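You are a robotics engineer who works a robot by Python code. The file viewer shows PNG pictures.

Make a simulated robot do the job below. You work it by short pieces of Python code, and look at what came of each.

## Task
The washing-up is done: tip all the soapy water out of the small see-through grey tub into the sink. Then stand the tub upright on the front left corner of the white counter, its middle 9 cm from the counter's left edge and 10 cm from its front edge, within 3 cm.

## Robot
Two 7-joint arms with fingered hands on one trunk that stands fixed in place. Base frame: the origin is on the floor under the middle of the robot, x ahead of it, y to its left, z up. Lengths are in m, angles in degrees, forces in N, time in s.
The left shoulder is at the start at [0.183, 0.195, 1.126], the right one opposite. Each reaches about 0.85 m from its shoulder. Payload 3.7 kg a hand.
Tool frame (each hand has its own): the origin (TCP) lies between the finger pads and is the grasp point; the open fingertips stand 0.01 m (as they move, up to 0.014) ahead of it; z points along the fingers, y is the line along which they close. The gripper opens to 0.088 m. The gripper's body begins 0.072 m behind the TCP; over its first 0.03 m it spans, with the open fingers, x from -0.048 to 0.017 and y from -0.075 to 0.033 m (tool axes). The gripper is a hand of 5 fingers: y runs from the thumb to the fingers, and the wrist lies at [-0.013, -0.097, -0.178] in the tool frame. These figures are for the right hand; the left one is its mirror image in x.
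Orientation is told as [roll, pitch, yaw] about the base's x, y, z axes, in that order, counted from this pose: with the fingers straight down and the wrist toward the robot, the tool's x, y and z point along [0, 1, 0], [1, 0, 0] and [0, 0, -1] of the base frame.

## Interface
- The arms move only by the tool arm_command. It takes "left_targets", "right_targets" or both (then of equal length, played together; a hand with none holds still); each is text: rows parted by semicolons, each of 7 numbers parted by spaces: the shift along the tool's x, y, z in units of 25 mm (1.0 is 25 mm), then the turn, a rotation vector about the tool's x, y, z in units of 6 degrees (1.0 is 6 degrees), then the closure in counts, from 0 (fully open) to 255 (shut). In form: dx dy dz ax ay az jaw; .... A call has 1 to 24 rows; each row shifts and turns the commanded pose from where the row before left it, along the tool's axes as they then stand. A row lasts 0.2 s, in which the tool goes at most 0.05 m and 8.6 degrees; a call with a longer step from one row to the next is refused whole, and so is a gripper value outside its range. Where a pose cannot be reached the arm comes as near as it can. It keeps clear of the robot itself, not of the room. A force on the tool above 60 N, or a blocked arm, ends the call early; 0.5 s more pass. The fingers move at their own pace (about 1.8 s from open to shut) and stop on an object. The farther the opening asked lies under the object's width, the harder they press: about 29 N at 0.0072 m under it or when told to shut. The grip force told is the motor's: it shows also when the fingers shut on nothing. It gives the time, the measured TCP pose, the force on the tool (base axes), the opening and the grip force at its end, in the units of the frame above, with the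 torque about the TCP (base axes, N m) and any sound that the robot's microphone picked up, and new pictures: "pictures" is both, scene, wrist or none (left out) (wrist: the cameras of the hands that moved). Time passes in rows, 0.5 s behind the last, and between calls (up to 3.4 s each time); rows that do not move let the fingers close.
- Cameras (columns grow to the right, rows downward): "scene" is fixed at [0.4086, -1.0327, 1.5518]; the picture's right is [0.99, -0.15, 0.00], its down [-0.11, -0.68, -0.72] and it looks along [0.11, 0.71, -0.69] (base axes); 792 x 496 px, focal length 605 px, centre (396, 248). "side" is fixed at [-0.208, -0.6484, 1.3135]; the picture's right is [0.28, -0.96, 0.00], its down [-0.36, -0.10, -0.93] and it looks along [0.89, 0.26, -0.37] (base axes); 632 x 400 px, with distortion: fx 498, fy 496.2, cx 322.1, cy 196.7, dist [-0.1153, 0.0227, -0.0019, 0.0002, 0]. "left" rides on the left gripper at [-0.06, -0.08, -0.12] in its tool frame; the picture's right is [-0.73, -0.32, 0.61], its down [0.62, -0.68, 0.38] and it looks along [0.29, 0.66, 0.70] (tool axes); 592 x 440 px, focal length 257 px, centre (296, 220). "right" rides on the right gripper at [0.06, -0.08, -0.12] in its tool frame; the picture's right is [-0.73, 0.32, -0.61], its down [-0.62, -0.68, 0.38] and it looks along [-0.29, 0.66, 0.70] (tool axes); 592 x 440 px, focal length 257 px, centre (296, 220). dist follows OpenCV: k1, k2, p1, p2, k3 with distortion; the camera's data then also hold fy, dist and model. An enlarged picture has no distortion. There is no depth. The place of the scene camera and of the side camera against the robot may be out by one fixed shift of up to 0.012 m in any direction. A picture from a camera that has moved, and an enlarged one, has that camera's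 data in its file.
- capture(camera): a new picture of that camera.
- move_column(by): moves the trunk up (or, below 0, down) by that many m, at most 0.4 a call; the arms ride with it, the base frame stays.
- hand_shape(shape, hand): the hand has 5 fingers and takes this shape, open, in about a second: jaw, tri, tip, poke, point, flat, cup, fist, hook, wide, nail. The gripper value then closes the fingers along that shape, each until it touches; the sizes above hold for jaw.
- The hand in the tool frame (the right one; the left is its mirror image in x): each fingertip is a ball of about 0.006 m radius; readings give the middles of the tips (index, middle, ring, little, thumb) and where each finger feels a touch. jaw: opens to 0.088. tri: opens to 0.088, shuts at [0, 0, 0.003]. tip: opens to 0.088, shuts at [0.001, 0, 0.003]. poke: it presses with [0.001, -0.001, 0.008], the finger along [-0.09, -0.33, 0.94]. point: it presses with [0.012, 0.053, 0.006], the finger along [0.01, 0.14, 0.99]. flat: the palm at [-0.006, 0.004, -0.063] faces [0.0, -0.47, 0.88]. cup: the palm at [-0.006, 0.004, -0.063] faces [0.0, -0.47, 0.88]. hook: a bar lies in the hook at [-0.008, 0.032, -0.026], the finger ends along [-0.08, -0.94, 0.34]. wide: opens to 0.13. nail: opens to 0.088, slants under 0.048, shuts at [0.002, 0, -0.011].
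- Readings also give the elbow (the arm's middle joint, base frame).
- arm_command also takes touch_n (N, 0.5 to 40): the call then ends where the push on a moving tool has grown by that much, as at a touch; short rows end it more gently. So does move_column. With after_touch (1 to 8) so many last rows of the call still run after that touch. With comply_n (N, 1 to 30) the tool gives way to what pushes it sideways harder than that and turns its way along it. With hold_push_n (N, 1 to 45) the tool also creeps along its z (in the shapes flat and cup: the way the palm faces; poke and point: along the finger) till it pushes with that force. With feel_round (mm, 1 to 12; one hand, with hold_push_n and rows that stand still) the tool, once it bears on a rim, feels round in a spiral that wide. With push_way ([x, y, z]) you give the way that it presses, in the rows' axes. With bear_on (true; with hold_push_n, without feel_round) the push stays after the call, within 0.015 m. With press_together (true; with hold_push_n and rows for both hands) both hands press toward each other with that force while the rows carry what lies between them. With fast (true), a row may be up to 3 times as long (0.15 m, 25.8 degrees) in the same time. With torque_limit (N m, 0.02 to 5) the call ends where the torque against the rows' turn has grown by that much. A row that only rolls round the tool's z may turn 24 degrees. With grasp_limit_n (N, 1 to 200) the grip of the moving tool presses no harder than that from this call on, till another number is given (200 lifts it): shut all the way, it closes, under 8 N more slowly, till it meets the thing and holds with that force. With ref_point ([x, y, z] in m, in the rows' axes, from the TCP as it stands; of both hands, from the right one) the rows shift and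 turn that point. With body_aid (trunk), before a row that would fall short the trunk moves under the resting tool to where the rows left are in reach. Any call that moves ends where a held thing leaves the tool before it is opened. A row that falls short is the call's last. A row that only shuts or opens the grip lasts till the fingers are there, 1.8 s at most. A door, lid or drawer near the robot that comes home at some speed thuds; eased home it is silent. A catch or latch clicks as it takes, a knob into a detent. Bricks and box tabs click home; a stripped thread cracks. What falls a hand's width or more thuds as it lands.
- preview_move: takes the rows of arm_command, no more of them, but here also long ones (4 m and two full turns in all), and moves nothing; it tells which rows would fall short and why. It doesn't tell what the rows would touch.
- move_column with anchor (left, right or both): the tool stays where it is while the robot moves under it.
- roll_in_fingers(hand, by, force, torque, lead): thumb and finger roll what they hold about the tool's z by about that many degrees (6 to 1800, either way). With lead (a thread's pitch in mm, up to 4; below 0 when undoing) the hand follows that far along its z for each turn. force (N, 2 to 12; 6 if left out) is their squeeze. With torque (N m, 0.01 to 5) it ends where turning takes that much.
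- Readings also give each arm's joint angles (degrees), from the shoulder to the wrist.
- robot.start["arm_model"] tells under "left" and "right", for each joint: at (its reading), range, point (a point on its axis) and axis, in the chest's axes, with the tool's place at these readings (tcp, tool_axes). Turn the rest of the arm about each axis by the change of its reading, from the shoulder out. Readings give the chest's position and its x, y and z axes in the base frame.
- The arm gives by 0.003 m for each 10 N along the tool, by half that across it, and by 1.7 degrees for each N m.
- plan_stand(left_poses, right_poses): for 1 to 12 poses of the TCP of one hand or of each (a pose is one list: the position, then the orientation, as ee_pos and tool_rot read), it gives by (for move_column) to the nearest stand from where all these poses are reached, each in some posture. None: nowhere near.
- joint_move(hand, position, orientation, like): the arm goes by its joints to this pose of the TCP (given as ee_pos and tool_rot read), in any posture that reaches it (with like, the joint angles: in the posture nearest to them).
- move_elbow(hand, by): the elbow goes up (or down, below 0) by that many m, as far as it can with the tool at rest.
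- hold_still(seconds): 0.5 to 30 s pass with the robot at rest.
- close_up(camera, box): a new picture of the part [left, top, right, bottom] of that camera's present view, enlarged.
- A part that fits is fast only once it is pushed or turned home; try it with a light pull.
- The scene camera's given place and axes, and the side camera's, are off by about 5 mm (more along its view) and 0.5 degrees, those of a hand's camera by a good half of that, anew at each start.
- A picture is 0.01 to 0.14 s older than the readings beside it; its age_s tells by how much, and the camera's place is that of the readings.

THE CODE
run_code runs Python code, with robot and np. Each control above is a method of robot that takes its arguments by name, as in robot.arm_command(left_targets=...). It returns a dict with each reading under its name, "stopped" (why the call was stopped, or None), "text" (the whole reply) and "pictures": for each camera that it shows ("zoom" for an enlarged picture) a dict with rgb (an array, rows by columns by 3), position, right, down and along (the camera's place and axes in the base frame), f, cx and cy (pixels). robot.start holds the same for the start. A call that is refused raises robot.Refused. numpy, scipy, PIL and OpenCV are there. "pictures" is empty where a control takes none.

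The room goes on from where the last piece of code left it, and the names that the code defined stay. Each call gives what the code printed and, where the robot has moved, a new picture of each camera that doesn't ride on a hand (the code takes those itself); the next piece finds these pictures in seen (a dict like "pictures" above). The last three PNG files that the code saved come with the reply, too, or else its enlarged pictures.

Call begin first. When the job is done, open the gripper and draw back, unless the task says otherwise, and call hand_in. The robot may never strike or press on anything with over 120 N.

Request:
begin()

```text
The code runs in /workdir/runs/start0.
time: 0.0
left_ee_pos: [0.49, -0.0933, 1.0908]
left_tool_rot: [0.0, 0.0, 0.1]
left_contact_force: [0.1, 0.5, -0.3]
left_ft_torque: [0.0, -0.01, 0.0]
left_finger_gap: 0.0874
left_grasp_force: 0.1
left_shape: jaw
left_fingertips: [[-0.0049, 0.0492, 0.0023], [0.009, 0.0502, 0.0032], [0.0226, 0.05, -0.0001], [0.0363, 0.0483, -0.0156], [0.0001, -0.0502, 0.0014]]
left_joint angles: [137.3, 7.7, -79.1, 119.6, -100.2, 105.3, -71.0]
left_elbow: [0.4911, 0.2085, 1.2474]
right_ee_pos: [0.3693, -0.4792, 1.0856]
right_tool_rot: [0.0, 0.0, 0.0]
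right_contact_force: [0.1, 0.7, 0.2]
right_ft_torque: [0.0, 0.0, -0.01]
right_finger_gap: 0.0879
right_grasp_force: 0.0
right_shape: jaw
right_fingertips: [[0.0046, 0.0489, 0.0027], [-0.0091, 0.0507, 0.0027], [-0.0231, 0.05, 0.0001], [-0.0359, 0.0486, -0.0165], [0.0, -0.0495, 0.0007]]
right_joint angles: [84.2, 144.5, -56.0, 127.3, 127.2, -48.3, -14.3]
right_elbow: [-0.0235, -0.4078, 1.2748]
trunk travel left (down, up): [-0.15, 0.265]
chest position: [0.1647, 0.0005, 1.1342]
chest axes: [[0.8935, 0.0002, -0.4492], [-0.0002, 1.0, 0.0], [0.4492, 0.0001, 0.8935]]
at 0 s; pictures: scene, side
```

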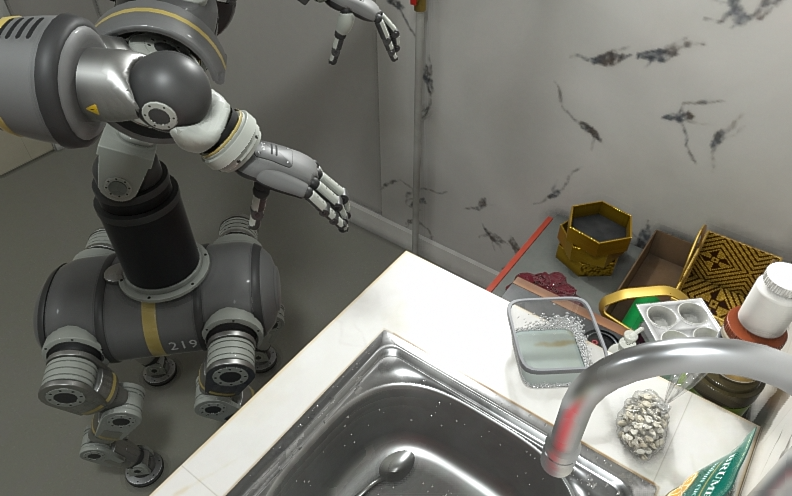

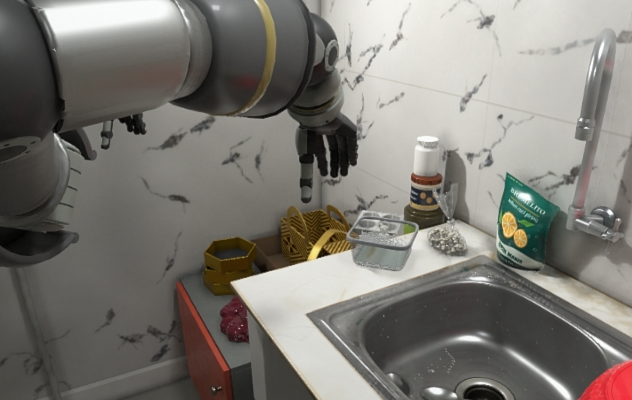

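```python
import json
from PIL import Image
print(robot.start.keys())
for k,v in robot.start['pictures'].items():
    print(k,{a:b for a,b in v.items() if a!='rgb'})
print(robot.start['arm_model'])
def sv(p,name):
    Image.fromarray(np.asarray(p['rgb']).astype(np.uint8)).save(name)
r=robot.close_up(camera='scene',box=[470,260,650,410]); print(r['text']); z1=r['pictures']['zoom']; sv(z1,'z1.png')
r=robot.close_up(camera='side',box=[320,180,460,290]); z2=r['pictures']['zoom']; sv(z2,'z2.png')
print({a:b for a,b in z2.items() if a!='rgb'})
r=robot.capture(camera='right'); print(r['text']); pr=r['pictures']['right']; sv(pr,'r.png')
```

```text
dict_keys(['stopped', 'text', 'time', 'left_ee_pos', 'left_tool_rot', 'left_contact_force', 'left_ft_torque', 'left_finger_gap', 'left_grasp_force', 'left_shape', 'left_fingertips', 'left_joint angles', 'left_elbow', 'right_ee_pos', 'right_tool_rot', 'right_contact_force', 'right_ft_torque', 'right_finger_gap', 'right_grasp_force', 'right_shape', 'right_fingertips', 'right_joint angles', 'right_elbow', 'trunk travel left (down, up)', 'chest position', 'chest axes', 'pictures', 'arm_model'])
scene {'position': array([ 0.4086, -1.0327,  1.5518]), 'right': array([ 0.9883, -0.1528,  0.    ]), 'down': array([-0.1057, -0.6833, -0.7224]), 'along': array([ 0.1104,  0.7139, -0.6915]), 'f': 604.9, 'cx': 396.0, 'cy': 248.0, 'age_s': 0.036}
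right {'position': array([ 0.29  , -0.4179,  1.2063]), 'right': array([ 0.3224, -0.725 ,  0.6086]), 'down': array([-0.6814, -0.6241, -0.3826]), 'along': array([ 0.6572, -0.2914, -0.6951]), 'f': 257.0, 'cx': 296.0, 'cy': 220.0, 'age_s': 0.052}
left {'position': array([ 0.41  , -0.1521,  1.2102]), 'right': array([-0.3216, -0.7267, -0.607 ]), 'down': array([-0.6815,  0.6227, -0.3844]), 'along': array([ 0.6574,  0.2901, -0.6955]), 'f': 257.0, 'cx': 296.0, 'cy': 220.0, 'age_s': 0.051}
side {'position': array([-0.208 , -0.6484,  1.3135]), 'right': array([ 0.2773, -0.9608,  0.    ]), 'down': array([-0.3595, -0.1038, -0.9274]), 'along': array([ 0.891 ,  0.2572, -0.3742]), 'f': 498.0, 'cx': 322.1, 'cy': 196.7, 'fy': 496.2, 'dist': array([-0.1153,  0.0227, -0.0019,  0.0002,  0.    ]), 'model': 'radial', 'age_s': 0.038}
{'left': {'at': [137.33, 7.73, -79.07, 119.61, -100.19, 105.34, -71.0], 'range': [[-66.0, 170.0], [-23.0, 147.0], [-147.0, 147.0], [2.0, 144.0], [-164.0, 164.0], [-115.0, 115.0], [-172.0, 172.0]], 'point': [[0.02, 0.125, 0.0], [0.02, 0.195, 0.0], [0.0871, 0.2084, 0.0727], [0.242, 0.2106, 0.2492], [0.2219, 0.11, 0.2555], [0.1435, -0.0806, 0.2213], [0.1928, -0.0806, 0.1969]], 'axis': [[0.0, -1.0, 0.0], [-0.7352, 0.0, 0.6778], [-0.6716, -0.1345, -0.7286], [0.7392, -0.1879, -0.6467], [0.3752, 0.9124, 0.1637], [0.4196, -0.3247, 0.8476], [-0.8963, -0.001, 0.4434]], 'slides': [False, False, False, False, False, False, False], 'tcp': [0.31, -0.093, 0.1059], 'tool_axes': [[-0.0013, 1.0, -0.0004], [0.8935, 0.0014, 0.449], [0.449, 0.0002, -0.8935]]}, 'right': {'at': [84.22, 144.48, -56.02, 127.28, 127.19, -48.3, -14.34], 'range': [[-66.0, 170.0], [-23.0, 147.0], [-147.0, 147.0], [2.0, 144.0], [-164.0, 164.0], [-115.0, 115.0], [-172.0, 172.0]], 'point': [[0.02, -0.125, 0.0], [0.02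, -0.195, 0.0], [-0.0608, -0.253, 0.0082], [-0.2334, -0.4086, 0.0425], [-0.1529, -0.4529, 0.0885], [0.0386, -0.4916, 0.1625], [0.0879, -0.4916, 0.1381]], 'axis': [[0.0, -1.0, 0.0], [-0.1008, 0.0, -0.9949], [-0.8098, -0.5809, 0.082], [-0.2395, 0.4549, 0.8577], [0.9167, -0.1852, 0.3541], [-0.1101, -0.9689, -0.2215], [0.8966, -0.0007, -0.4429]], 'slides': [False, False, False, False, False, False, False], 'tcp': [0.2051, -0.4791, 0.0472], 'tool_axes': [[0.0004, 1.0, -0.0006], [0.8933, -0.0001, 0.4495], [0.4495, -0.0008, -0.8933]]}}
3.31 times; it has an f, cx and cy of its own
{'position': array([-0.208 , -0.6484,  1.3135]), 'right': array([ 0.2773, -0.9608,  0.    ]), 'down': array([-0.3595, -0.1038, -0.9274]), 'along': array([ 0.891 ,  0.2572, -0.3742]), 'f': 1761.4, 'cx': 72.4, 'cy': 59.5, 'age_s': 0.038}
taken
at 0 s; pictures: z1.png, z2.png, r.png
```

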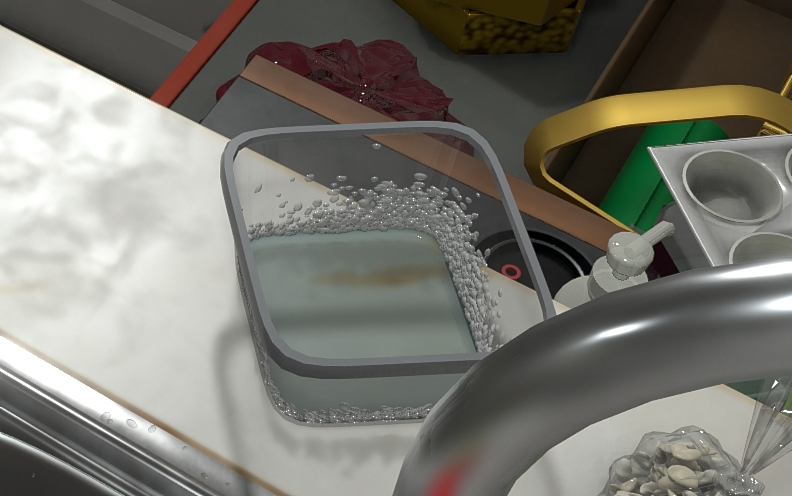

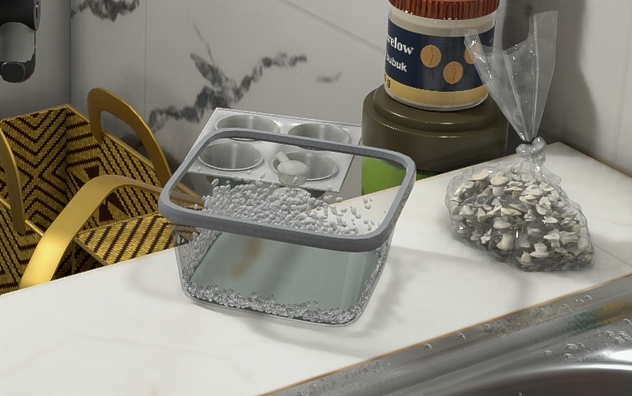

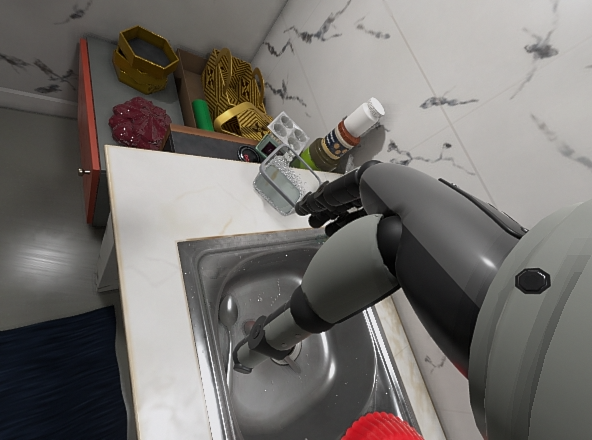

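```python
r=robot.capture(camera='left'); pl=r['pictures']['left']; sv(pl,'l.png')
r=robot.close_up(camera='right',box=[220,120,350,240]); z3=r['pictures']['zoom']; sv(z3,'z3.png')
print({a:b for a,b in z3.items() if a!='rgb'})
print({a:b for a,b in z1.items() if a!='rgb'})
im=Image.fromarray(robot.start['pictures']['side']['rgb']).resize((1264,800),Image.LANCZOS); im.save('side2.png')
```

```text
{'position': array([ 0.29  , -0.4179,  1.2063]), 'right': array([ 0.3224, -0.725 ,  0.6086]), 'down': array([-0.6814, -0.6241, -0.3826]), 'along': array([ 0.6572, -0.2914, -0.6951]), 'f': 942.3, 'cx': 336.3, 'cy': 366.7, 'age_s': 0.052}
{'position': array([ 0.4086, -1.0327,  1.5518]), 'right': array([ 0.9883, -0.1528,  0.    ]), 'down': array([-0.1057, -0.6833, -0.7224]), 'along': array([ 0.1104,  0.7139, -0.6915]), 'f': 2000.2, 'cx': -146.3, 'cy': -39.7, 'age_s': 0.036}
at 0 s; pictures: l.png, z3.png, side2.png
```

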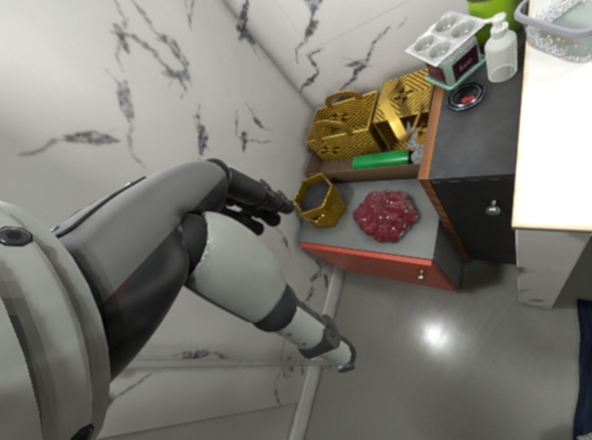

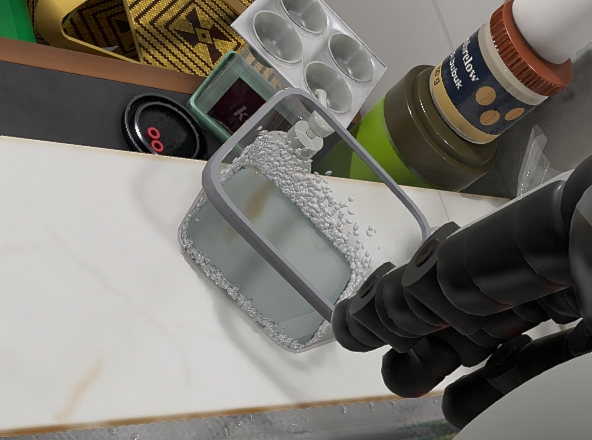

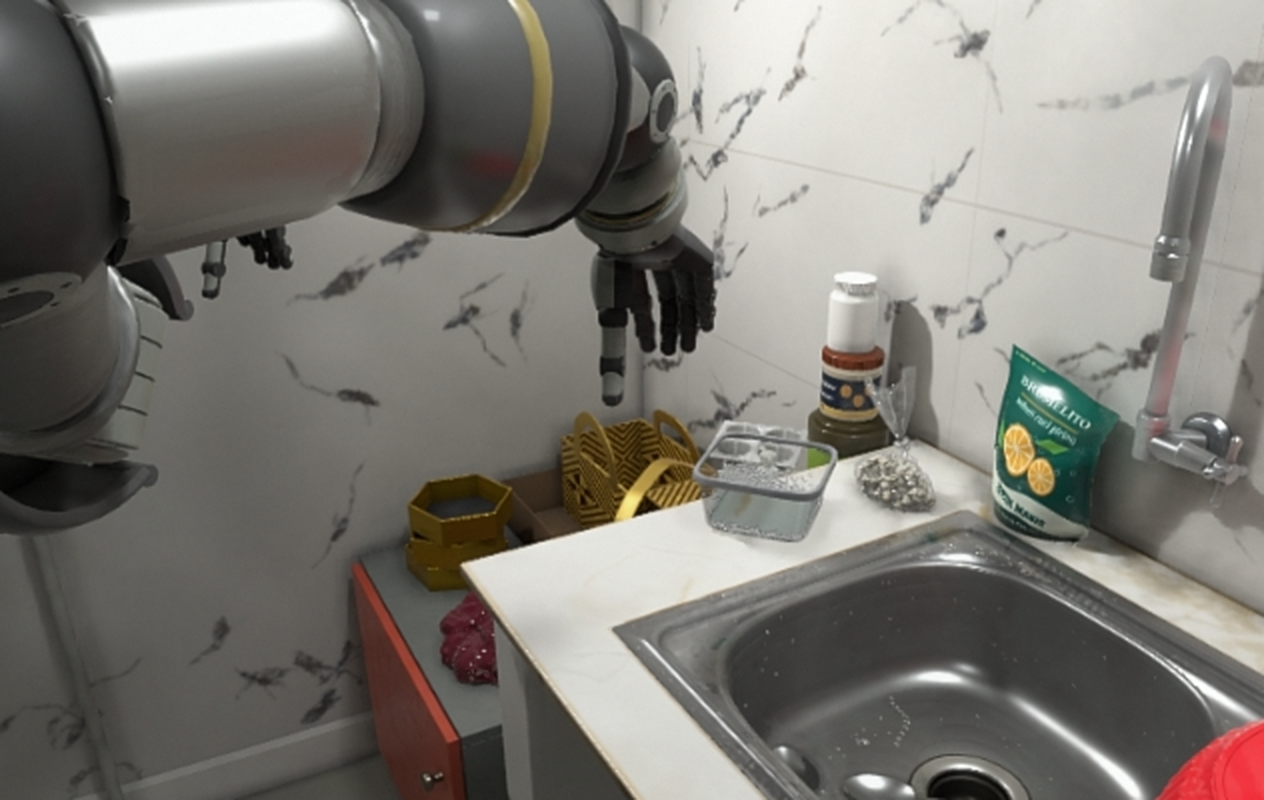

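```python
import cv2
from scipy.spatial.transform import Rotation as Rot
np.set_printoptions(precision=4,suppress=True,linewidth=160)
P0=robot.start['pictures']
def ray(p,u,v):
    if p.get('dist') is not None:
        K=np.array([[p['f'],0,p['cx']],[0,p.get('fy',p['f']),p['cy']],[0,0,1.]])
        x,y=cv2.undistortPoints(np.array([[[u,v]]],float),K,np.array(p['dist'],float))[0,0]
    else:
        x=(u-p['cx'])/p['f']; y=(v-p['cy'])/p['f']
    d=x*np.array(p['right'])+y*np.array(p['down'])+np.array(p['along'])
    return np.array(p['position'],float),d/np.linalg.norm(d)
def proj(p,X):
    X=np.atleast_2d(X)-np.array(p['position'])
    z=X@np.array(p['along']); x=X@np.array(p['right'])/z; y=X@np.array(p['down'])/z
    if p.get('dist') is not None:
        k1,k2,p1,p2,k3=p['dist']; r2=x*x+y*y; c=1+k1*r2+k2*r2**2+k3*r2**3
        x,y=x*c+2*p1*x*y+p2*(r2+2*x*x), y*c+p1*(r2+2*y*y)+2*p2*x*y
    return np.stack([p['cx']+p['f']*x,p['cy']+p.get('fy',p['f'])*y],-1)
def tri(*obs):
    A=np.zeros((3,3));b=np.zeros(3);rs=[ray(*o) for o in obs]
    for o,d in rs:
        M=np.eye(3)-np.outer(d,d);A+=M;b+=M@o
    X=np.linalg.solve(A,b)
    return X,np.array([np.linalg.norm(np.cross(X-o,d)) for o,d in rs])
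def onz(p,u,v,z):
    o,d=ray(p,u,v); return o+d*(z-o[2])/d[2]
sc=P0['scene'];sd=P0['side']
print('corner',tri((sc,406,251),(sd,231,282),(pr,105,146),(pl,513,226)))
print('corner hands',tri((pr,105,146),(pl,513,226)))
print('corner fix',tri((sc,406,251),(sd,231,282)))
print('sink corner',tri((sc,385,330),(sd,306.5,314.5),(pr,177,241)))
```

```text
corner (array([ 0.5392, -0.2528,  0.7947]), array([0.0098, 0.0065, 0.007 , 0.0056]))
corner hands (array([ 0.5302, -0.2535,  0.8055]), array([0.0029, 0.0029]))
corner fix (array([ 0.5488, -0.2467,  0.7881]), array([0.0058, 0.0058]))
sink corner (array([ 0.483 , -0.4222,  0.7884]), array([0.0057, 0.0068, 0.0053]))
at 0 s; pictures: none, as the robot has not moved
```

```python
for name,p,pts in [('right',pr,[(105,146),(255,165),(131,400),(177,241),(325,229),(209,439),(285,345),(385,430)]),('left',pl,[(513,226),(526,20),(590,231)]),('scene',sc,[(406,251),(150,495),(508,301),(752,422),(385,330),(228,495),(545,420),(397,465)]),('side',sd,[(231,282),(325,399),(345,252),(455,220),(306.5,314.5),(482,255),(390,399),(631,338),(485,392)])]:
    print(name)
    for q in pts: print('  ',q,onz(p,*q,0.80))
# tub rim corners
print('rim',)
print(tri((z1,232,140),(z2,163,207),(z3,207,178)))
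print(tri((z1,470,128),(z2,215,131),(z3,292,92)))
print(tri((z1,283,362),(z2,370,242)))
print('tap outlet',tri((sc,556,470),(sd,583,139)))
print('tap top',tri((sc,720,350),(sd,608,32)))
print('bag',tri((sc,643,425),(sd,447,241)))
print('spoon',tri((sc,397,465),(sd,440,394),(pr,229,312)))
print('drain',tri((sd,485,392),(pr,285,347)))
print('red',tri((sd,620,375),(pr,385,428)))
```

```text
right
   (105, 146) [ 0.5304 -0.2506  0.8   ]
   (255, 165) [ 0.7199 -0.442   0.8   ]
   (131, 400) [ 0.2819 -0.4968  0.8   ]
   (177, 241) [ 0.4723 -0.4206  0.8   ]
   (325, 229) [ 0.7153 -0.6688  0.8   ]
   (209, 439) [ 0.2792 -0.6092  0.8   ]
   (285, 345) [ 0.4297 -0.6704  0.8   ]
   (385, 430) [ 0.3981 -0.9544  0.8   ]
left
   (513, 226) [ 0.5347 -0.2562  0.8   ]
   (526, 20) [ 0.8029 -0.5209  0.8   ]
   (590, 231) [ 0.4859 -0.3022  0.8   ]
scene
   (406, 251) [ 0.5451 -0.2669  0.8   ]
   (150, 495) [ 0.1535 -0.6539  0.8   ]
   (508, 301) [ 0.6916 -0.4094  0.8   ]
   (752, 422) [ 0.9617 -0.6754  0.8   ]
   (385, 330) [ 0.483  -0.4384  0.8   ]
   (228, 495) [ 0.2507 -0.6689  0.8   ]
   (545, 420) [ 0.68   -0.6287  0.8   ]
   (397, 465) [ 0.4672 -0.6622  0.8   ]
side
   (231, 282) [ 0.5382 -0.2488  0.8   ]
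   (325, 399) [ 0.2934 -0.5078  0.8   ]
   (345, 252) [ 0.7202 -0.432   0.8   ]
   (455, 220) [ 0.9566 -0.6562  0.8   ]
   (306.5, 314.5) [ 0.4778 -0.4221  0.8   ]
   (482, 255) [ 0.7857 -0.7204  0.8   ]
   (390, 399) [ 0.3176 -0.5946  0.8   ]
   (631, 338) [ 0.5484 -0.9658  0.8   ]
   (485, 392) [ 0.3646 -0.7233  0.8   ]
rim
(array([ 0.6745, -0.4511,  0.852 ]), array([0.0038, 0.0066, 0.0043]))
(array([ 0.7864, -0.4599,  0.8511]), array([0.0042, 0.0084, 0.0056]))
(array([ 0.6626, -0.5719,  0.8543]), array([0.0064, 0.0064]))
tap outlet (array([ 0.5622, -0.834 ,  1.1219]), array([0.0084, 0.0084]))
tap top (array([ 0.6228, -0.8526,  1.275 ]), array([0.0037, 0.0037]))
bag (array([ 0.8131, -0.6499,  0.8045]), array([0.0085, 0.0085]))
spoon (array([ 0.473 , -0.6217,  0.6781]), array([0.0179, 0.0426, 0.0289]))
drain (array([ 0.4601, -0.7329,  0.71  ]), array([0.0046, 0.0046]))
red (array([ 0.3906, -0.9005,  0.8424]), array([0.0016, 0.0016]))
at 0 s; pictures: none, as the robot has not moved
```

```python
R0=np.array([[0,1,0],[1,0,0],[0,0,-1.]]).T
def rpy2R(r): return Rot.from_euler('xyz',r,degrees=True).as_matrix()@R0
def R2rpy(R): return Rot.from_matrix(R@R0.T).as_euler('xyz',degrees=True)
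def rotv(ax,deg): ax=np.array(ax,float); return Rot.from_rotvec(ax/np.linalg.norm(ax)*np.radians(deg)).as_matrix()
S={'last':robot.start,'jaw':{'left':0,'right':0}}
def upd(r):
    S['last']={**S['last'],**{k:v for k,v in r.items() if k!='pictures'}}; return r
def pose(h='right'):
    return np.array(S['last'][h+'_ee_pos'],float),rpy2R(S['last'][h+'_tool_rot'])
def interp(p0,Ra,p1,Rb,ds=0.02,da=5.,n=None,ease=False):
    rv=Rot.from_matrix(Ra.T@Rb).as_rotvec()
    if n is None: n=max(1,int(np.ceil(max(np.linalg.norm(p1-p0)/ds,np.degrees(np.linalg.norm(rv))/da))))
    ts=np.arange(1,n+1)/n
    if ease: ts=0.5-0.5*np.cos(np.pi*ts)
    return [(p0+(p1-p0)*t,Ra@Rot.from_rotvec(rv*t).as_matrix()) for t in ts]
def rows(path,start,jaw):
    p,R=start; out=[]
    for q,Q in path:
        d=R.T@(q-p)/0.025; a=np.degrees(Rot.from_matrix(R.T@Q).as_rotvec())/6
        out.append(' '.join('%.5f'%x for x in [*d,*a])+' %d'%jaw); p,R=q,Q
    return out
def brief(r,h='right'):
    print('t',r.get('time'),'stop:',r.get('stopped'),'| pos',r.get(h+'_ee_pos'),'rot',r.get(h+'_tool_rot'),'F',r.get(h+'_contact_force'),'T',r.get(h+'_ft_torque'),'gap',r.get(h+'_finger_gap'),'gf',r.get(h+'_grasp_force'),'q',r.get(h+'_joint angles'),'elb',r.get(h+'_elbow'))
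def run(path,h='right',jaw=None,start=None,**kw):
    if jaw is None: jaw=S['jaw'][h]
    S['jaw'][h]=jaw
    rs=rows(path,start or pose(h),jaw)
    for i in range(0,len(rs),24):
        r=upd(robot.arm_command(**{h+'_targets':'; '.join(rs[i:i+24])},**kw)); brief(r,h)
        if r['stopped']: break
    return r
def goto(p,R,h='right',ds=0.02,da=5.,n=None,ease=False,**kw):
    return run(interp(*pose(h),np.array(p,float),R,ds,da,n,ease),h,**kw)
def prev(path,h='right',start=None):
    r=robot.preview_move(**{h+'_targets':'; '.join(rows(path,start or pose(h),S['jaw'][h]))}); print(r['text']); return r
AM=robot.start['arm_model']
def fk(q,h='right',chest=None):
    m=AM[h]; C=np.array(S['last']['chest axes']).T; c=np.array(S['last']['chest position'])
    if chest is not None: c,C=chest
    R=np.eye(3);t=np.zeros(3);pts=[];axs=[]
    for i in range(7):
        a=np.array(m['axis'][i]);p=np.array(m['point'][i])
        pts.append(c+C@(R@p+t));axs.append(C@R@a)
        Ri=rotv(a,q[i]-m['at'][i]); t=R@(p-Ri@p)+t; R=R@Ri
    return c+C@(R@np.array(m['tcp'])+t), C@R@np.array(m['tool_axes']).T, np.array(pts),np.array(axs)
print(fk(robot.start['right_joint angles'])[:3])
p,R=pose()
prev([(np.array([0.56,-0.58,1.02]),rpy2R([0,0,-10]))])
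```

```text
(array([ 0.3692, -0.4784,  1.0843]), array([[ 0.0003,  1.0001,  0.0001],
       [ 1.    , -0.0003, -0.0006],
       [-0.0005,  0.0001, -1.0001]]), array([[ 0.1826, -0.1245,  1.1252],
       [ 0.1826, -0.1945,  1.1252],
       [ 0.1141, -0.2525,  1.1689],
       [-0.0247, -0.408 ,  1.2771],
       [ 0.0679, -0.4523,  1.2821],
       [ 0.2723, -0.4909,  1.2621],
       [ 0.3054, -0.4909,  1.2182]]))
every row is in reach
right fingertips at the last pose, as now bent (base frame): [[0.609, -0.584, 1.018], [0.608, -0.598, 1.017], [0.605, -0.611, 1.02], [0.601, -0.624, 1.036], [0.511, -0.571, 1.019]]
at 0 s; pictures: scene, side
```

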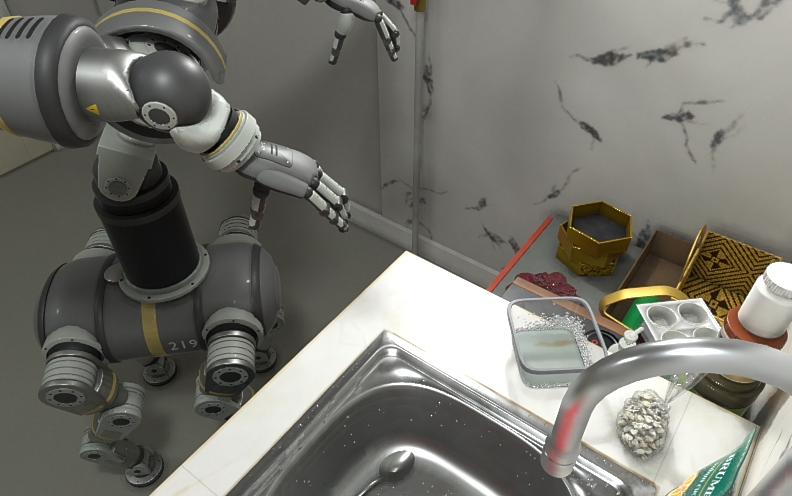

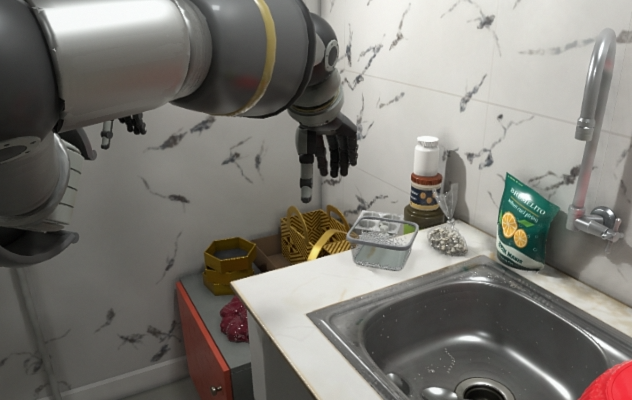

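```python
r=goto([0.58,-0.58,1.0],rpy2R([0,0,-10]),ds=0.025,ease=True)
print(r['text'])
V={}
V['a']=robot.capture(camera='right')['pictures']['right']; sv(V['a'],'a.png')
def zoom_on(cam,p,X,half):
    u,v=proj(p,X)[0]; H,W=p['rgb'].shape[:2]; hw=half*W/H
    u=np.clip(u,hw,W-hw); v=np.clip(v,half,H-half)
    return robot.close_up(camera=cam,box=[int(u-hw),int(v-half),int(u+hw),int(v+half)])['pictures']['zoom']
V['az']=zoom_on('right',V['a'],[0.725,-0.515,0.83],70); sv(V['az'],'az.png')
```

```text
t 2.5 stop: None | pos [0.5789, -0.5793, 0.9998] rot [-0.1, -0.1, -9.9] F [-0.2, 0.5, 0.2] T [0.01, -0.05, 0.0] gap 0.0879 gf 0.0 q [59.1, 101.4, -34.1, 92.3, 95.0, -51.7, 7.5] elb [0.1778, -0.5248, 1.1822]
time: 2.5
left_ee_pos: [0.4898, -0.0933, 1.091]
left_tool_rot: [0.0, 0.0, 0.1]
left_contact_force: [-0.3, -0.8, 1.0]
left_ft_torque: [0.01, -0.02, 0.01]
left_finger_gap: 0.0874
left_grasp_force: 0.1
left_shape: jaw
left_fingertips: [[-0.0049, 0.0492, 0.0023], [0.009, 0.0502, 0.0032], [0.0226, 0.05, -0.0001], [0.0363, 0.0483, -0.0156], [0.0001, -0.0502, 0.0014]]
left_joint angles: [137.3, 7.8, -79.1, 119.6, -100.2, 105.3, -71.0]
left_elbow: [0.4911, 0.2085, 1.2474]
right_ee_pos: [0.5789, -0.5793, 0.9998]
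right_tool_rot: [-0.1, -0.1, -9.9]
right_contact_force: [-0.2, 0.5, 0.2]
right_ft_torque: [0.01, -0.05, 0.0]
right_finger_gap: 0.0879
right_grasp_force: 0.0
right_shape: jaw
right_fingertips: [[0.0046, 0.0489, 0.0027], [-0.0091, 0.0507, 0.0027], [-0.0231, 0.05, 0.0001], [-0.0359, 0.0486, -0.0165], [0.0, -0.0495, 0.0007]]
right_joint angles: [59.1, 101.4, -34.1, 92.3, 95.0, -51.7, 7.5]
right_elbow: [0.1778, -0.5248, 1.1822]
right joints allow a turn about the tool's z of: [80.0, -90.0]
trunk travel left (down, up): [-0.15, 0.265]
chest position: [0.1645, 0.0005, 1.1344]
chest axes: [[0.8938, 0.0, -0.4484], [0.0, 1.0, 0.0], [0.4484, 0.0, 0.8938]]
at 2 s; pictures: scene, side, a.png, az.png
```

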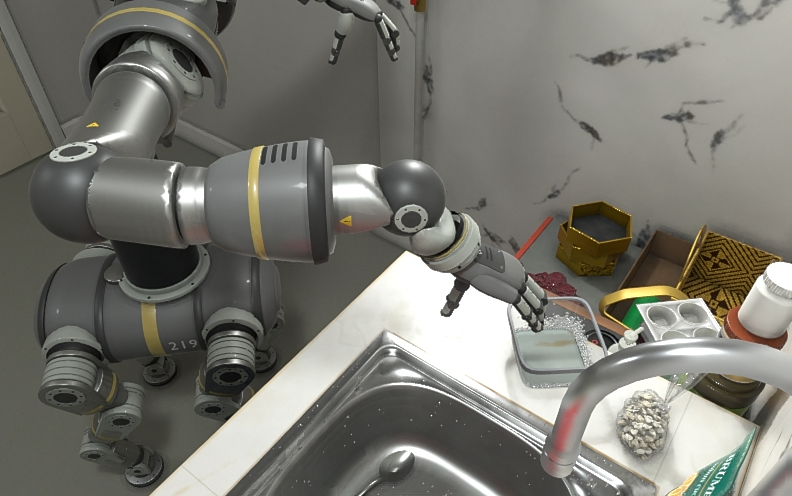

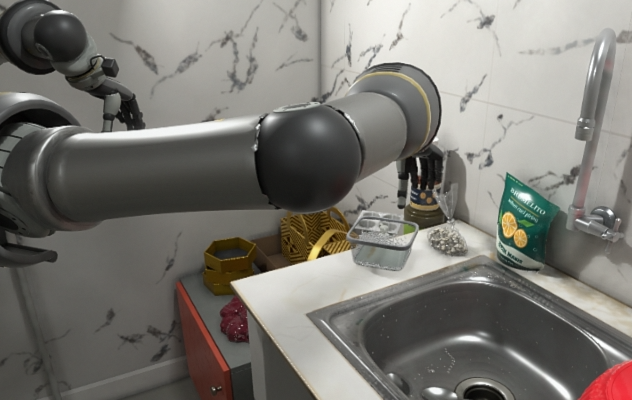

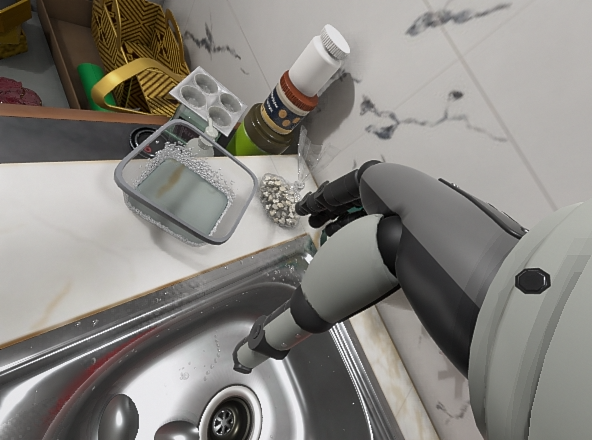

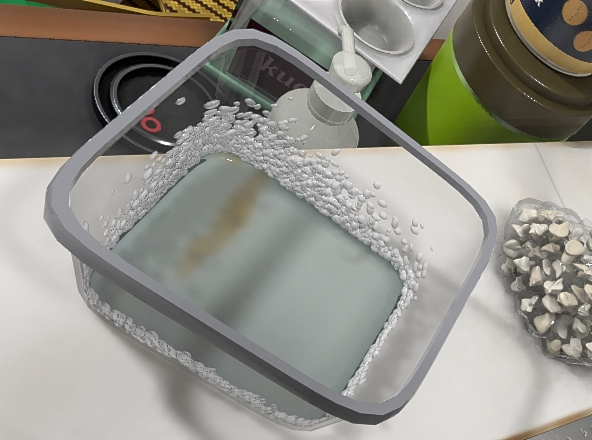

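```python
print('bottle top',tri((V['a'],336,42),(pr,377,105),(sd,427,139),(sc,783,278)))
print('pump top',tri((V['az'],346,30),(z3,320,93)))
print('drain',tri((V['a'],229,420),(sd,485,392)))
r=goto([0.70,-0.56,1.02],rpy2R([0,15,10]),ds=0.025,ease=True)
V['b']=robot.capture(camera='right')['pictures']['right']; sv(V['b'],'b.png')
V['bz']=zoom_on('right',V['b'],[0.725,-0.515,0.83],75); sv(V['bz'],'bz.png')
r=goto([0.60,-0.44,0.95],rpy2R([0,0,5]),ds=0.025,ease=True)
V['c']=robot.capture(camera='right')['pictures']['right']; sv(V['c'],'c.png')
```

```text
bottle top (array([ 0.9827, -0.5757,  0.9891]), array([0.0045, 0.0014, 0.0081, 0.0051]))
pump top (array([ 0.8763, -0.4856,  0.7956]), array([0.0005, 0.0005]))
drain (array([ 0.4909, -0.7361,  0.6838]), array([0.0045, 0.0045]))
t 4.0 stop: None | pos [0.7015, -0.5617, 1.0175] rot [0.0, 15.1, 9.8] F [-0.1, 0.1, 0.2] T [0.03, 0.0, -0.01] gap 0.0876 gf 0.0 q [105.5, 52.5, -33.7, 42.7, 59.0, -95.4, -29.6] elb [0.3972, -0.4479, 1.1105]
t 5.9 stop: None | pos [0.5985, -0.4394, 0.9538] rot [0.2, -0.2, 5.3] F [0.0, -0.3, 0.4] T [0.01, -0.01, -0.03] gap 0.0876 gf 0.1 q [46.2, 95.9, -22.8, 110.1, 84.2, -48.8, 16.7] elb [0.2011, -0.5245, 1.1584]
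at 6 s; pictures: scene, side, b.png, bz.png, c.png
```

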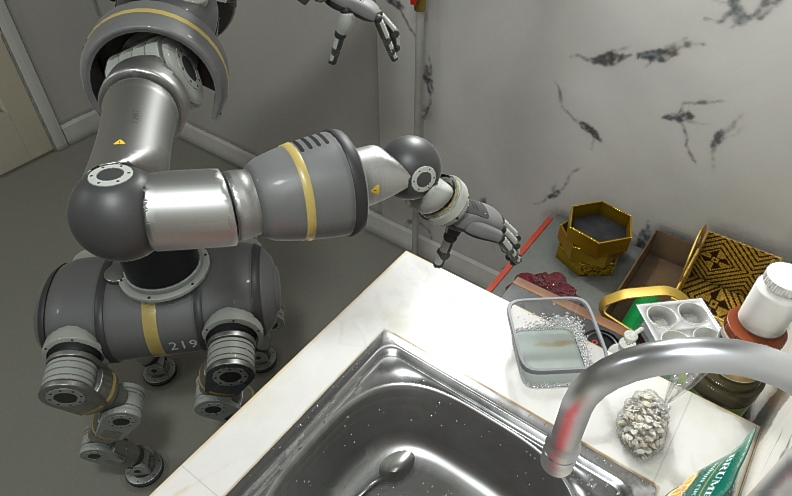

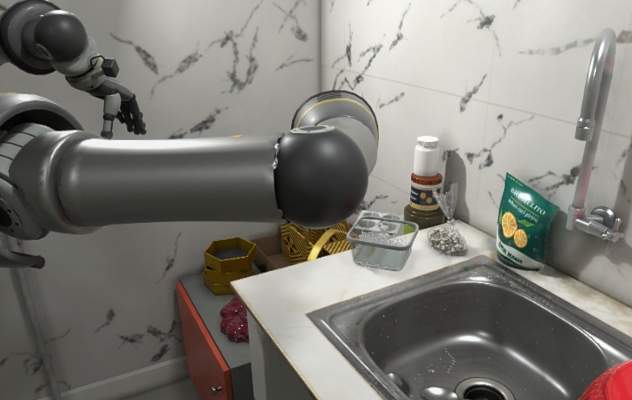

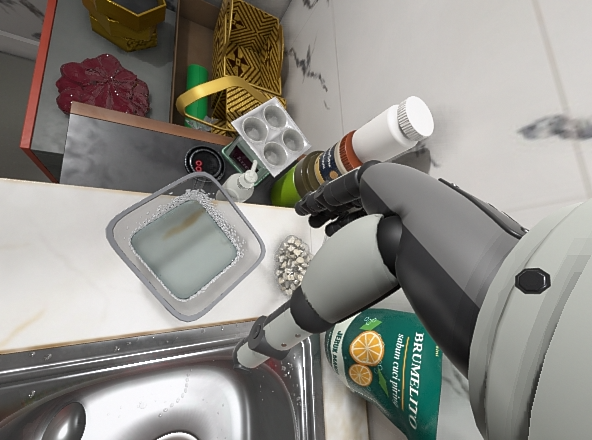

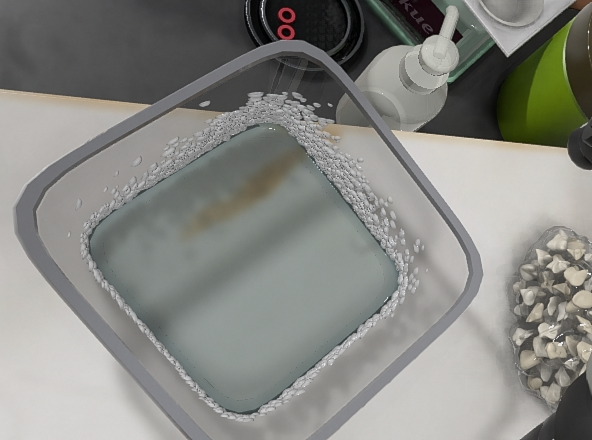

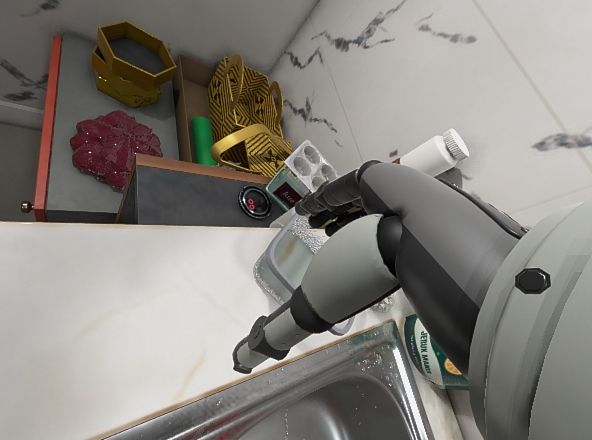

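```python
from scipy.optimize import least_squares
from scipy.spatial import ConvexHull
def rrect(cx,cy,yaw,a,b,r,z,n=8):
    P=[]
    for k,(sx,sy) in enumerate([(1,1),(-1,1),(-1,-1),(1,-1)]):
        for t in np.linspace(0,np.pi/2,n)+k*np.pi/2:
            P.append([sx*(a-r)+r*np.cos(t),sy*(b-r)+r*np.sin(t)])
    P=np.array(P);c,s=np.cos(np.radians(yaw)),np.sin(np.radians(yaw))
    return np.c_[cx+c*P[:,0]-s*P[:,1],cy+s*P[:,0]+c*P[:,1],np.full(len(P),z)]
def hulld(uv,pts):
    E=ConvexHull(uv).equations
    return (np.array(pts,float)@E[:,:2].T+E[:,2]).max(1)
outer={'az':[(45,210),(52,180),(72,156),(140,97),(205,42),(238,29),(265,33),(340,83),(475,190),(496,222),(492,255),(455,328),(412,395),(395,415),(365,423),(335,417),(250,371),(150,312),(70,252),(50,232)],
'bz':[(14,212),(25,187),(50,166),(150,107),(250,51),(285,40),(312,47),(335,66),(400,141),(465,223),(481,258),(480,290),(462,316),(380,388),(320,437),(188,438),(110,356),(30,258),(18,238)],
'z3':[(202,180),(210,158),(270,99),(292,88),(310,93),(370,160),(428,222),(215,208),(270,266),(325,318)]}
V['z3']=z3;V['z1']=z1;V['z2']=z2
def res(x):
    cx,cy,yaw,a,b,r,zt,h=x
    P=np.r_[rrect(cx,cy,yaw,a,b,r,zt),rrect(cx,cy,yaw,a,b,r,zt-h)]
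    return np.r_[np.concatenate([hulld(proj(V[k],P),v) for k,v in outer.items()]),(h-0.007)*500]
f=least_squares(res,[0.725,-0.515,-5,0.06,0.065,0.018,0.86,0.007],x_scale=[.01,.01,5,.01,.01,.01,.01,.01]); print(f.x,np.std(f.fun)); TUB=f.x
def draw(p,curves,name=None,s=1):
    im=np.ascontiguousarray(p['rgb']).astype(np.uint8).copy()
    if s!=1: im=cv2.resize(im,None,fx=s,fy=s,interpolation=cv2.INTER_CUBIC)
    for c in curves:
        cv2.polylines(im,[np.round(proj(p,c)*s*16).astype(np.int32)],True,(255,0,0),1,cv2.LINE_AA,4)
    if name: Image.fromarray(im).save(name)
    return im
cx,cy,yaw,a,b,r_,zt,h=TUB
cv=[rrect(cx,cy,yaw,a,b,r_,zt),rrect(cx,cy,yaw,a,b,r_,zt-h)]
Image.fromarray(np.hstack([draw(V['az'],cv),draw(V['bz'],cv)])).save('f1.png')
draw(z1,cv,'f2.png');draw(z2,cv,'f3.png');
# counter's left edge from several hand views
edge={'az':[(0,158),(380,148),(540,142)],'bz':[(0,90),(450,135),(565,148)],'c':[(0,222),(150,225),(275,228)],'b':[(0,178),(120,190),(290,207)],'a':[(0,163),(110,160),(295,155)],'pr':[(105,146),(180,155),(255,165)]}
V['pr']=pr
def res2(x):
    n=np.array([np.cos(np.radians(x[0])),np.sin(np.radians(x[0]))])
    return [onz(V[k],*q,x[2])[:2]@n-x[1] for k,v in edge.items() for q in v]
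f=least_squares(res2,[45,0.2,0.8]);print(f.x,f.fun)
```

```text
[ 0.7067 -0.5172 -5.0898  0.0628  0.0659  0.0239  0.8633  0.0063] 2.0233996225685056
[45.2009  0.2006  0.7938] [ 0.0009 -0.      0.0005 -0.0014 -0.0001 -0.0005  0.0004  0.0011  0.0014 -0.0013 -0.0006  0.0013  0.0013  0.0009 -0.0008 -0.0003 -0.0001 -0.0026]
at 6 s; pictures: f1.png, f2.png, f3.png
```

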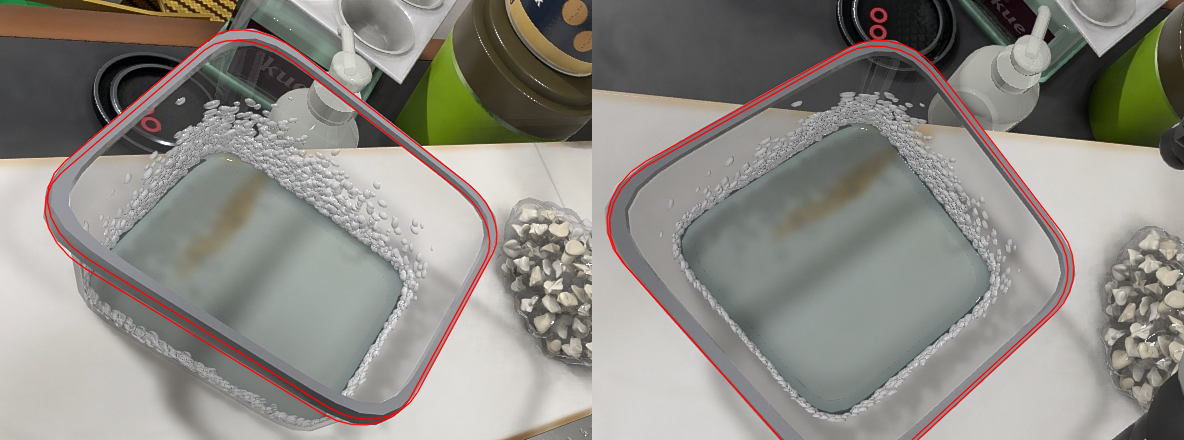

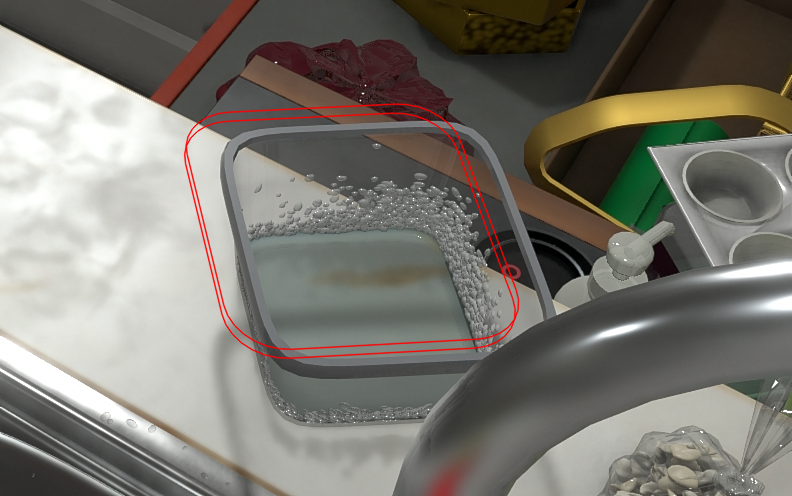

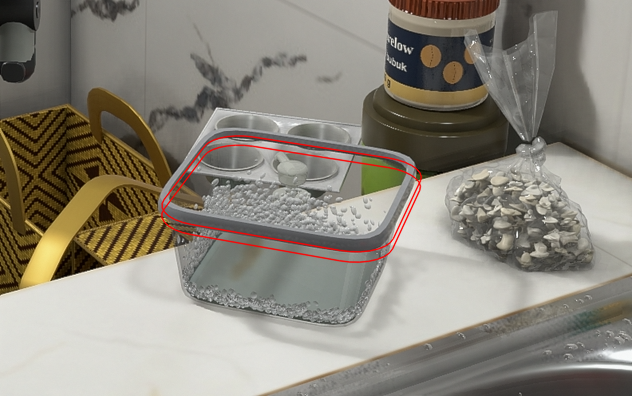

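```python
print('water',tri((V['az'],222,153),(V['bz'],268,124),(z3,245,165)),tri((V['az'],402,283),(V['bz'],398,272),(z3,349,268)))
print('base corner near-left',[onz(V['az'],*q,0.797) for q in [(78,285),(150,347),(300,430)]])
p,R=pose()
r=goto([0.58,-0.52,1.0],rpy2R([-35,0,-8]),ds=0.025,ease=True)
r=run([pose()],jaw=255); print(r['right_fingertips'])
V['h1']=zoom_on('scene',sc,pose()[0]+pose()[1]@np.array([0,-0.02,-0.05]),65)
def drawtool(p,name,P=None):
    pp,R=P or pose()
    cs=[pp+np.array([[0,0,z_] for z_ in (-0.1,0.02)])@R.T]+[pp+np.array([[0,y_,z_] for y_ in (-0.04,0.04)])@R.T for z_ in (0,-0.02,-0.04,-0.06)]
    draw(p,cs,name)
sv(V['h1'],'h1.png')
V['h2']=robot.close_up(camera='right',box=[220,130,440,330])['pictures']['zoom']; sv(V['h2'],'h2.png')
```

```text
water (array([ 0.7542, -0.4732,  0.8021]), array([0.0023, 0.0015, 0.0027])) (array([ 0.7497, -0.567 ,  0.7993]), array([0.003 , 0.0018, 0.0014]))
base corner near-left [array([ 0.6714, -0.4631,  0.797 ]), array([ 0.662, -0.495,  0.797]), array([ 0.6586, -0.5586,  0.797 ])]
t 8.0 stop: None | pos [0.5797, -0.5209, 0.9993] rot [-35.0, 0.2, -8.2] F [0.0, 0.3, 0.2] T [-0.02, 0.02, 0.02] gap 0.0876 gf 0.1 q [46.5, 91.3, -15.1, 117.3, 45.8, -79.1, 26.4] elb [0.2104, -0.5259, 1.1347]
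t 11.7 stop: None | pos [0.58, -0.5209, 0.999] rot [-35.0, 0.2, -8.2] F [-0.6, 0.2, 0.5] T [-0.03, 0.01, -0.01] gap 0.0001 gf 29.3 q [46.5, 91.3, -15.1, 117.3, 45.9, -79.1, 26.4] elb [0.213, -0.5295, 1.135]
[[0.0052, 0.0025, 0.0033], [-0.0082, 0.002, 0.0024], [-0.0232, 0.0021, 0.0005], [-0.0357, 0.0045, -0.0099], [-0.0012, -0.0039, 0.0021]]
at 12 s; pictures: scene, side, h1.png, h2.png
```

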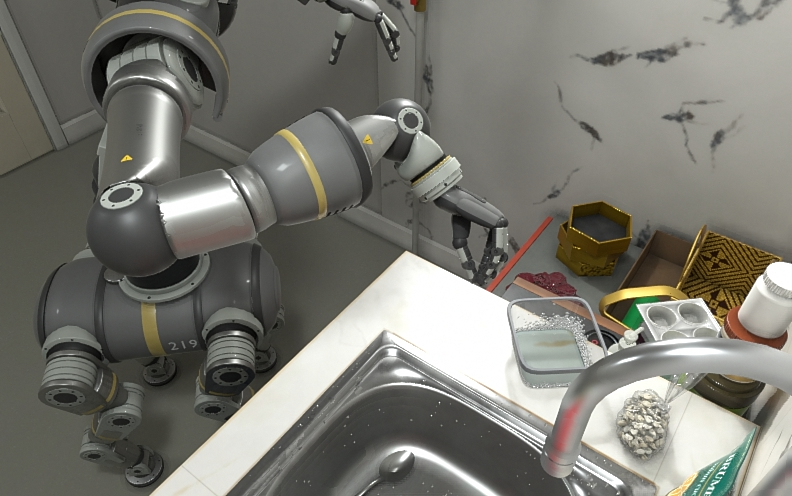

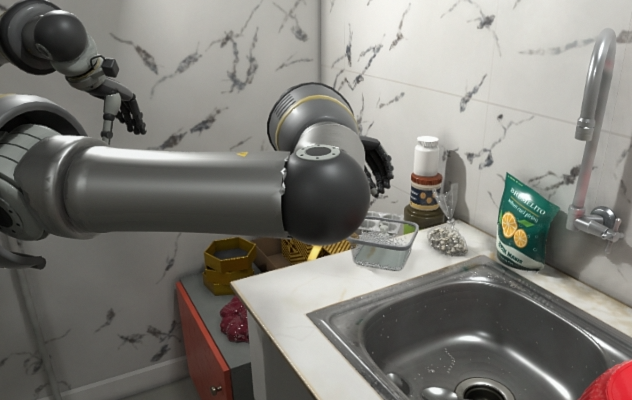

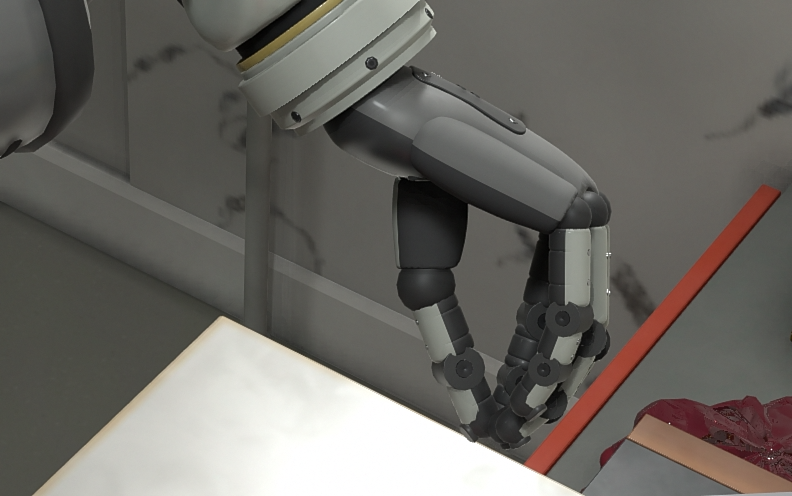

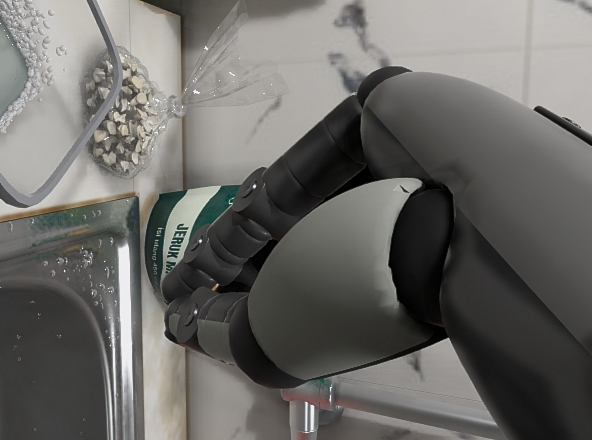

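```python
r=run([pose()],jaw=0)
r=goto([0.36,-0.66,1.05],rpy2R([0,10,-45]),ds=0.025,ease=True)
V['d']=robot.capture(camera='right')['pictures']['right']; sv(V['d'],'d.png')
def ortho(p,z,x0=0.1,x1=1.05,y0=-1.15,y1=-0.2,s=700):
    xs=np.arange(x1,x0,-1/s); ys=np.arange(y1,y0,-1/s)
    X,Y=np.meshgrid(xs,ys,indexing='ij')
    W=np.c_[X.ravel(),Y.ravel(),np.full(X.size,z)]
    uv=proj(p,W).reshape(*X.shape,2).astype(np.float32)
    uv[((W-p['position'])@p['along']).reshape(X.shape)<0.02]=-10
    im=cv2.remap(np.ascontiguousarray(p['rgb']).astype(np.uint8),uv[...,0],uv[...,1],cv2.INTER_LINEAR)
    for x in np.arange(np.ceil(x0*10)/10,x1,0.1):
        i=int((x1-x)*s); cv2.line(im,(0,i),(im.shape[1],i),(0,255,255),1); cv2.putText(im,'%.1f'%x,(2,i-2),0,0.4,(255,255,0))
    for y in np.arange(np.ceil(y0*10)/10,y1,0.1):
        j=int((y1-y)*s); cv2.line(im,(j,0),(j,im.shape[0]),(0,255,255),1); cv2.putText(im,'%.1f'%y,(j+2,12),0,0.4,(255,255,0))
    return im
Image.fromarray(np.hstack([ortho(V['d'],0.797),ortho(pr,0.797)])).save('o1.png')
Image.fromarray(np.hstack([ortho(V['a'],0.797),ortho(sd,0.797)])).save('o2.png')
```

```text
t 13.2 stop: None | pos [0.58, -0.5209, 0.999] rot [-35.0, 0.2, -8.2] F [-0.4, 0.2, 0.3] T [-0.02, 0.01, 0.05] gap 0.0863 gf 0.0 q [46.5, 91.3, -15.1, 117.3, 45.9, -79.1, 26.4] elb [0.213, -0.5295, 1.135]
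t 15.7 stop: None | pos [0.3611, -0.6598, 1.0491] rot [0.1, 9.9, -45.0] F [-0.5, -0.2, -0.1] T [0.02, 0.0, 0.01] gap 0.0862 gf 0.1 q [76.3, 131.1, -60.0, 99.4, 105.0, -57.8, 22.0] elb [0.0448, -0.4646, 1.2677]
at 16 s; pictures: scene, side, d.png, o1.png, o2.png
```

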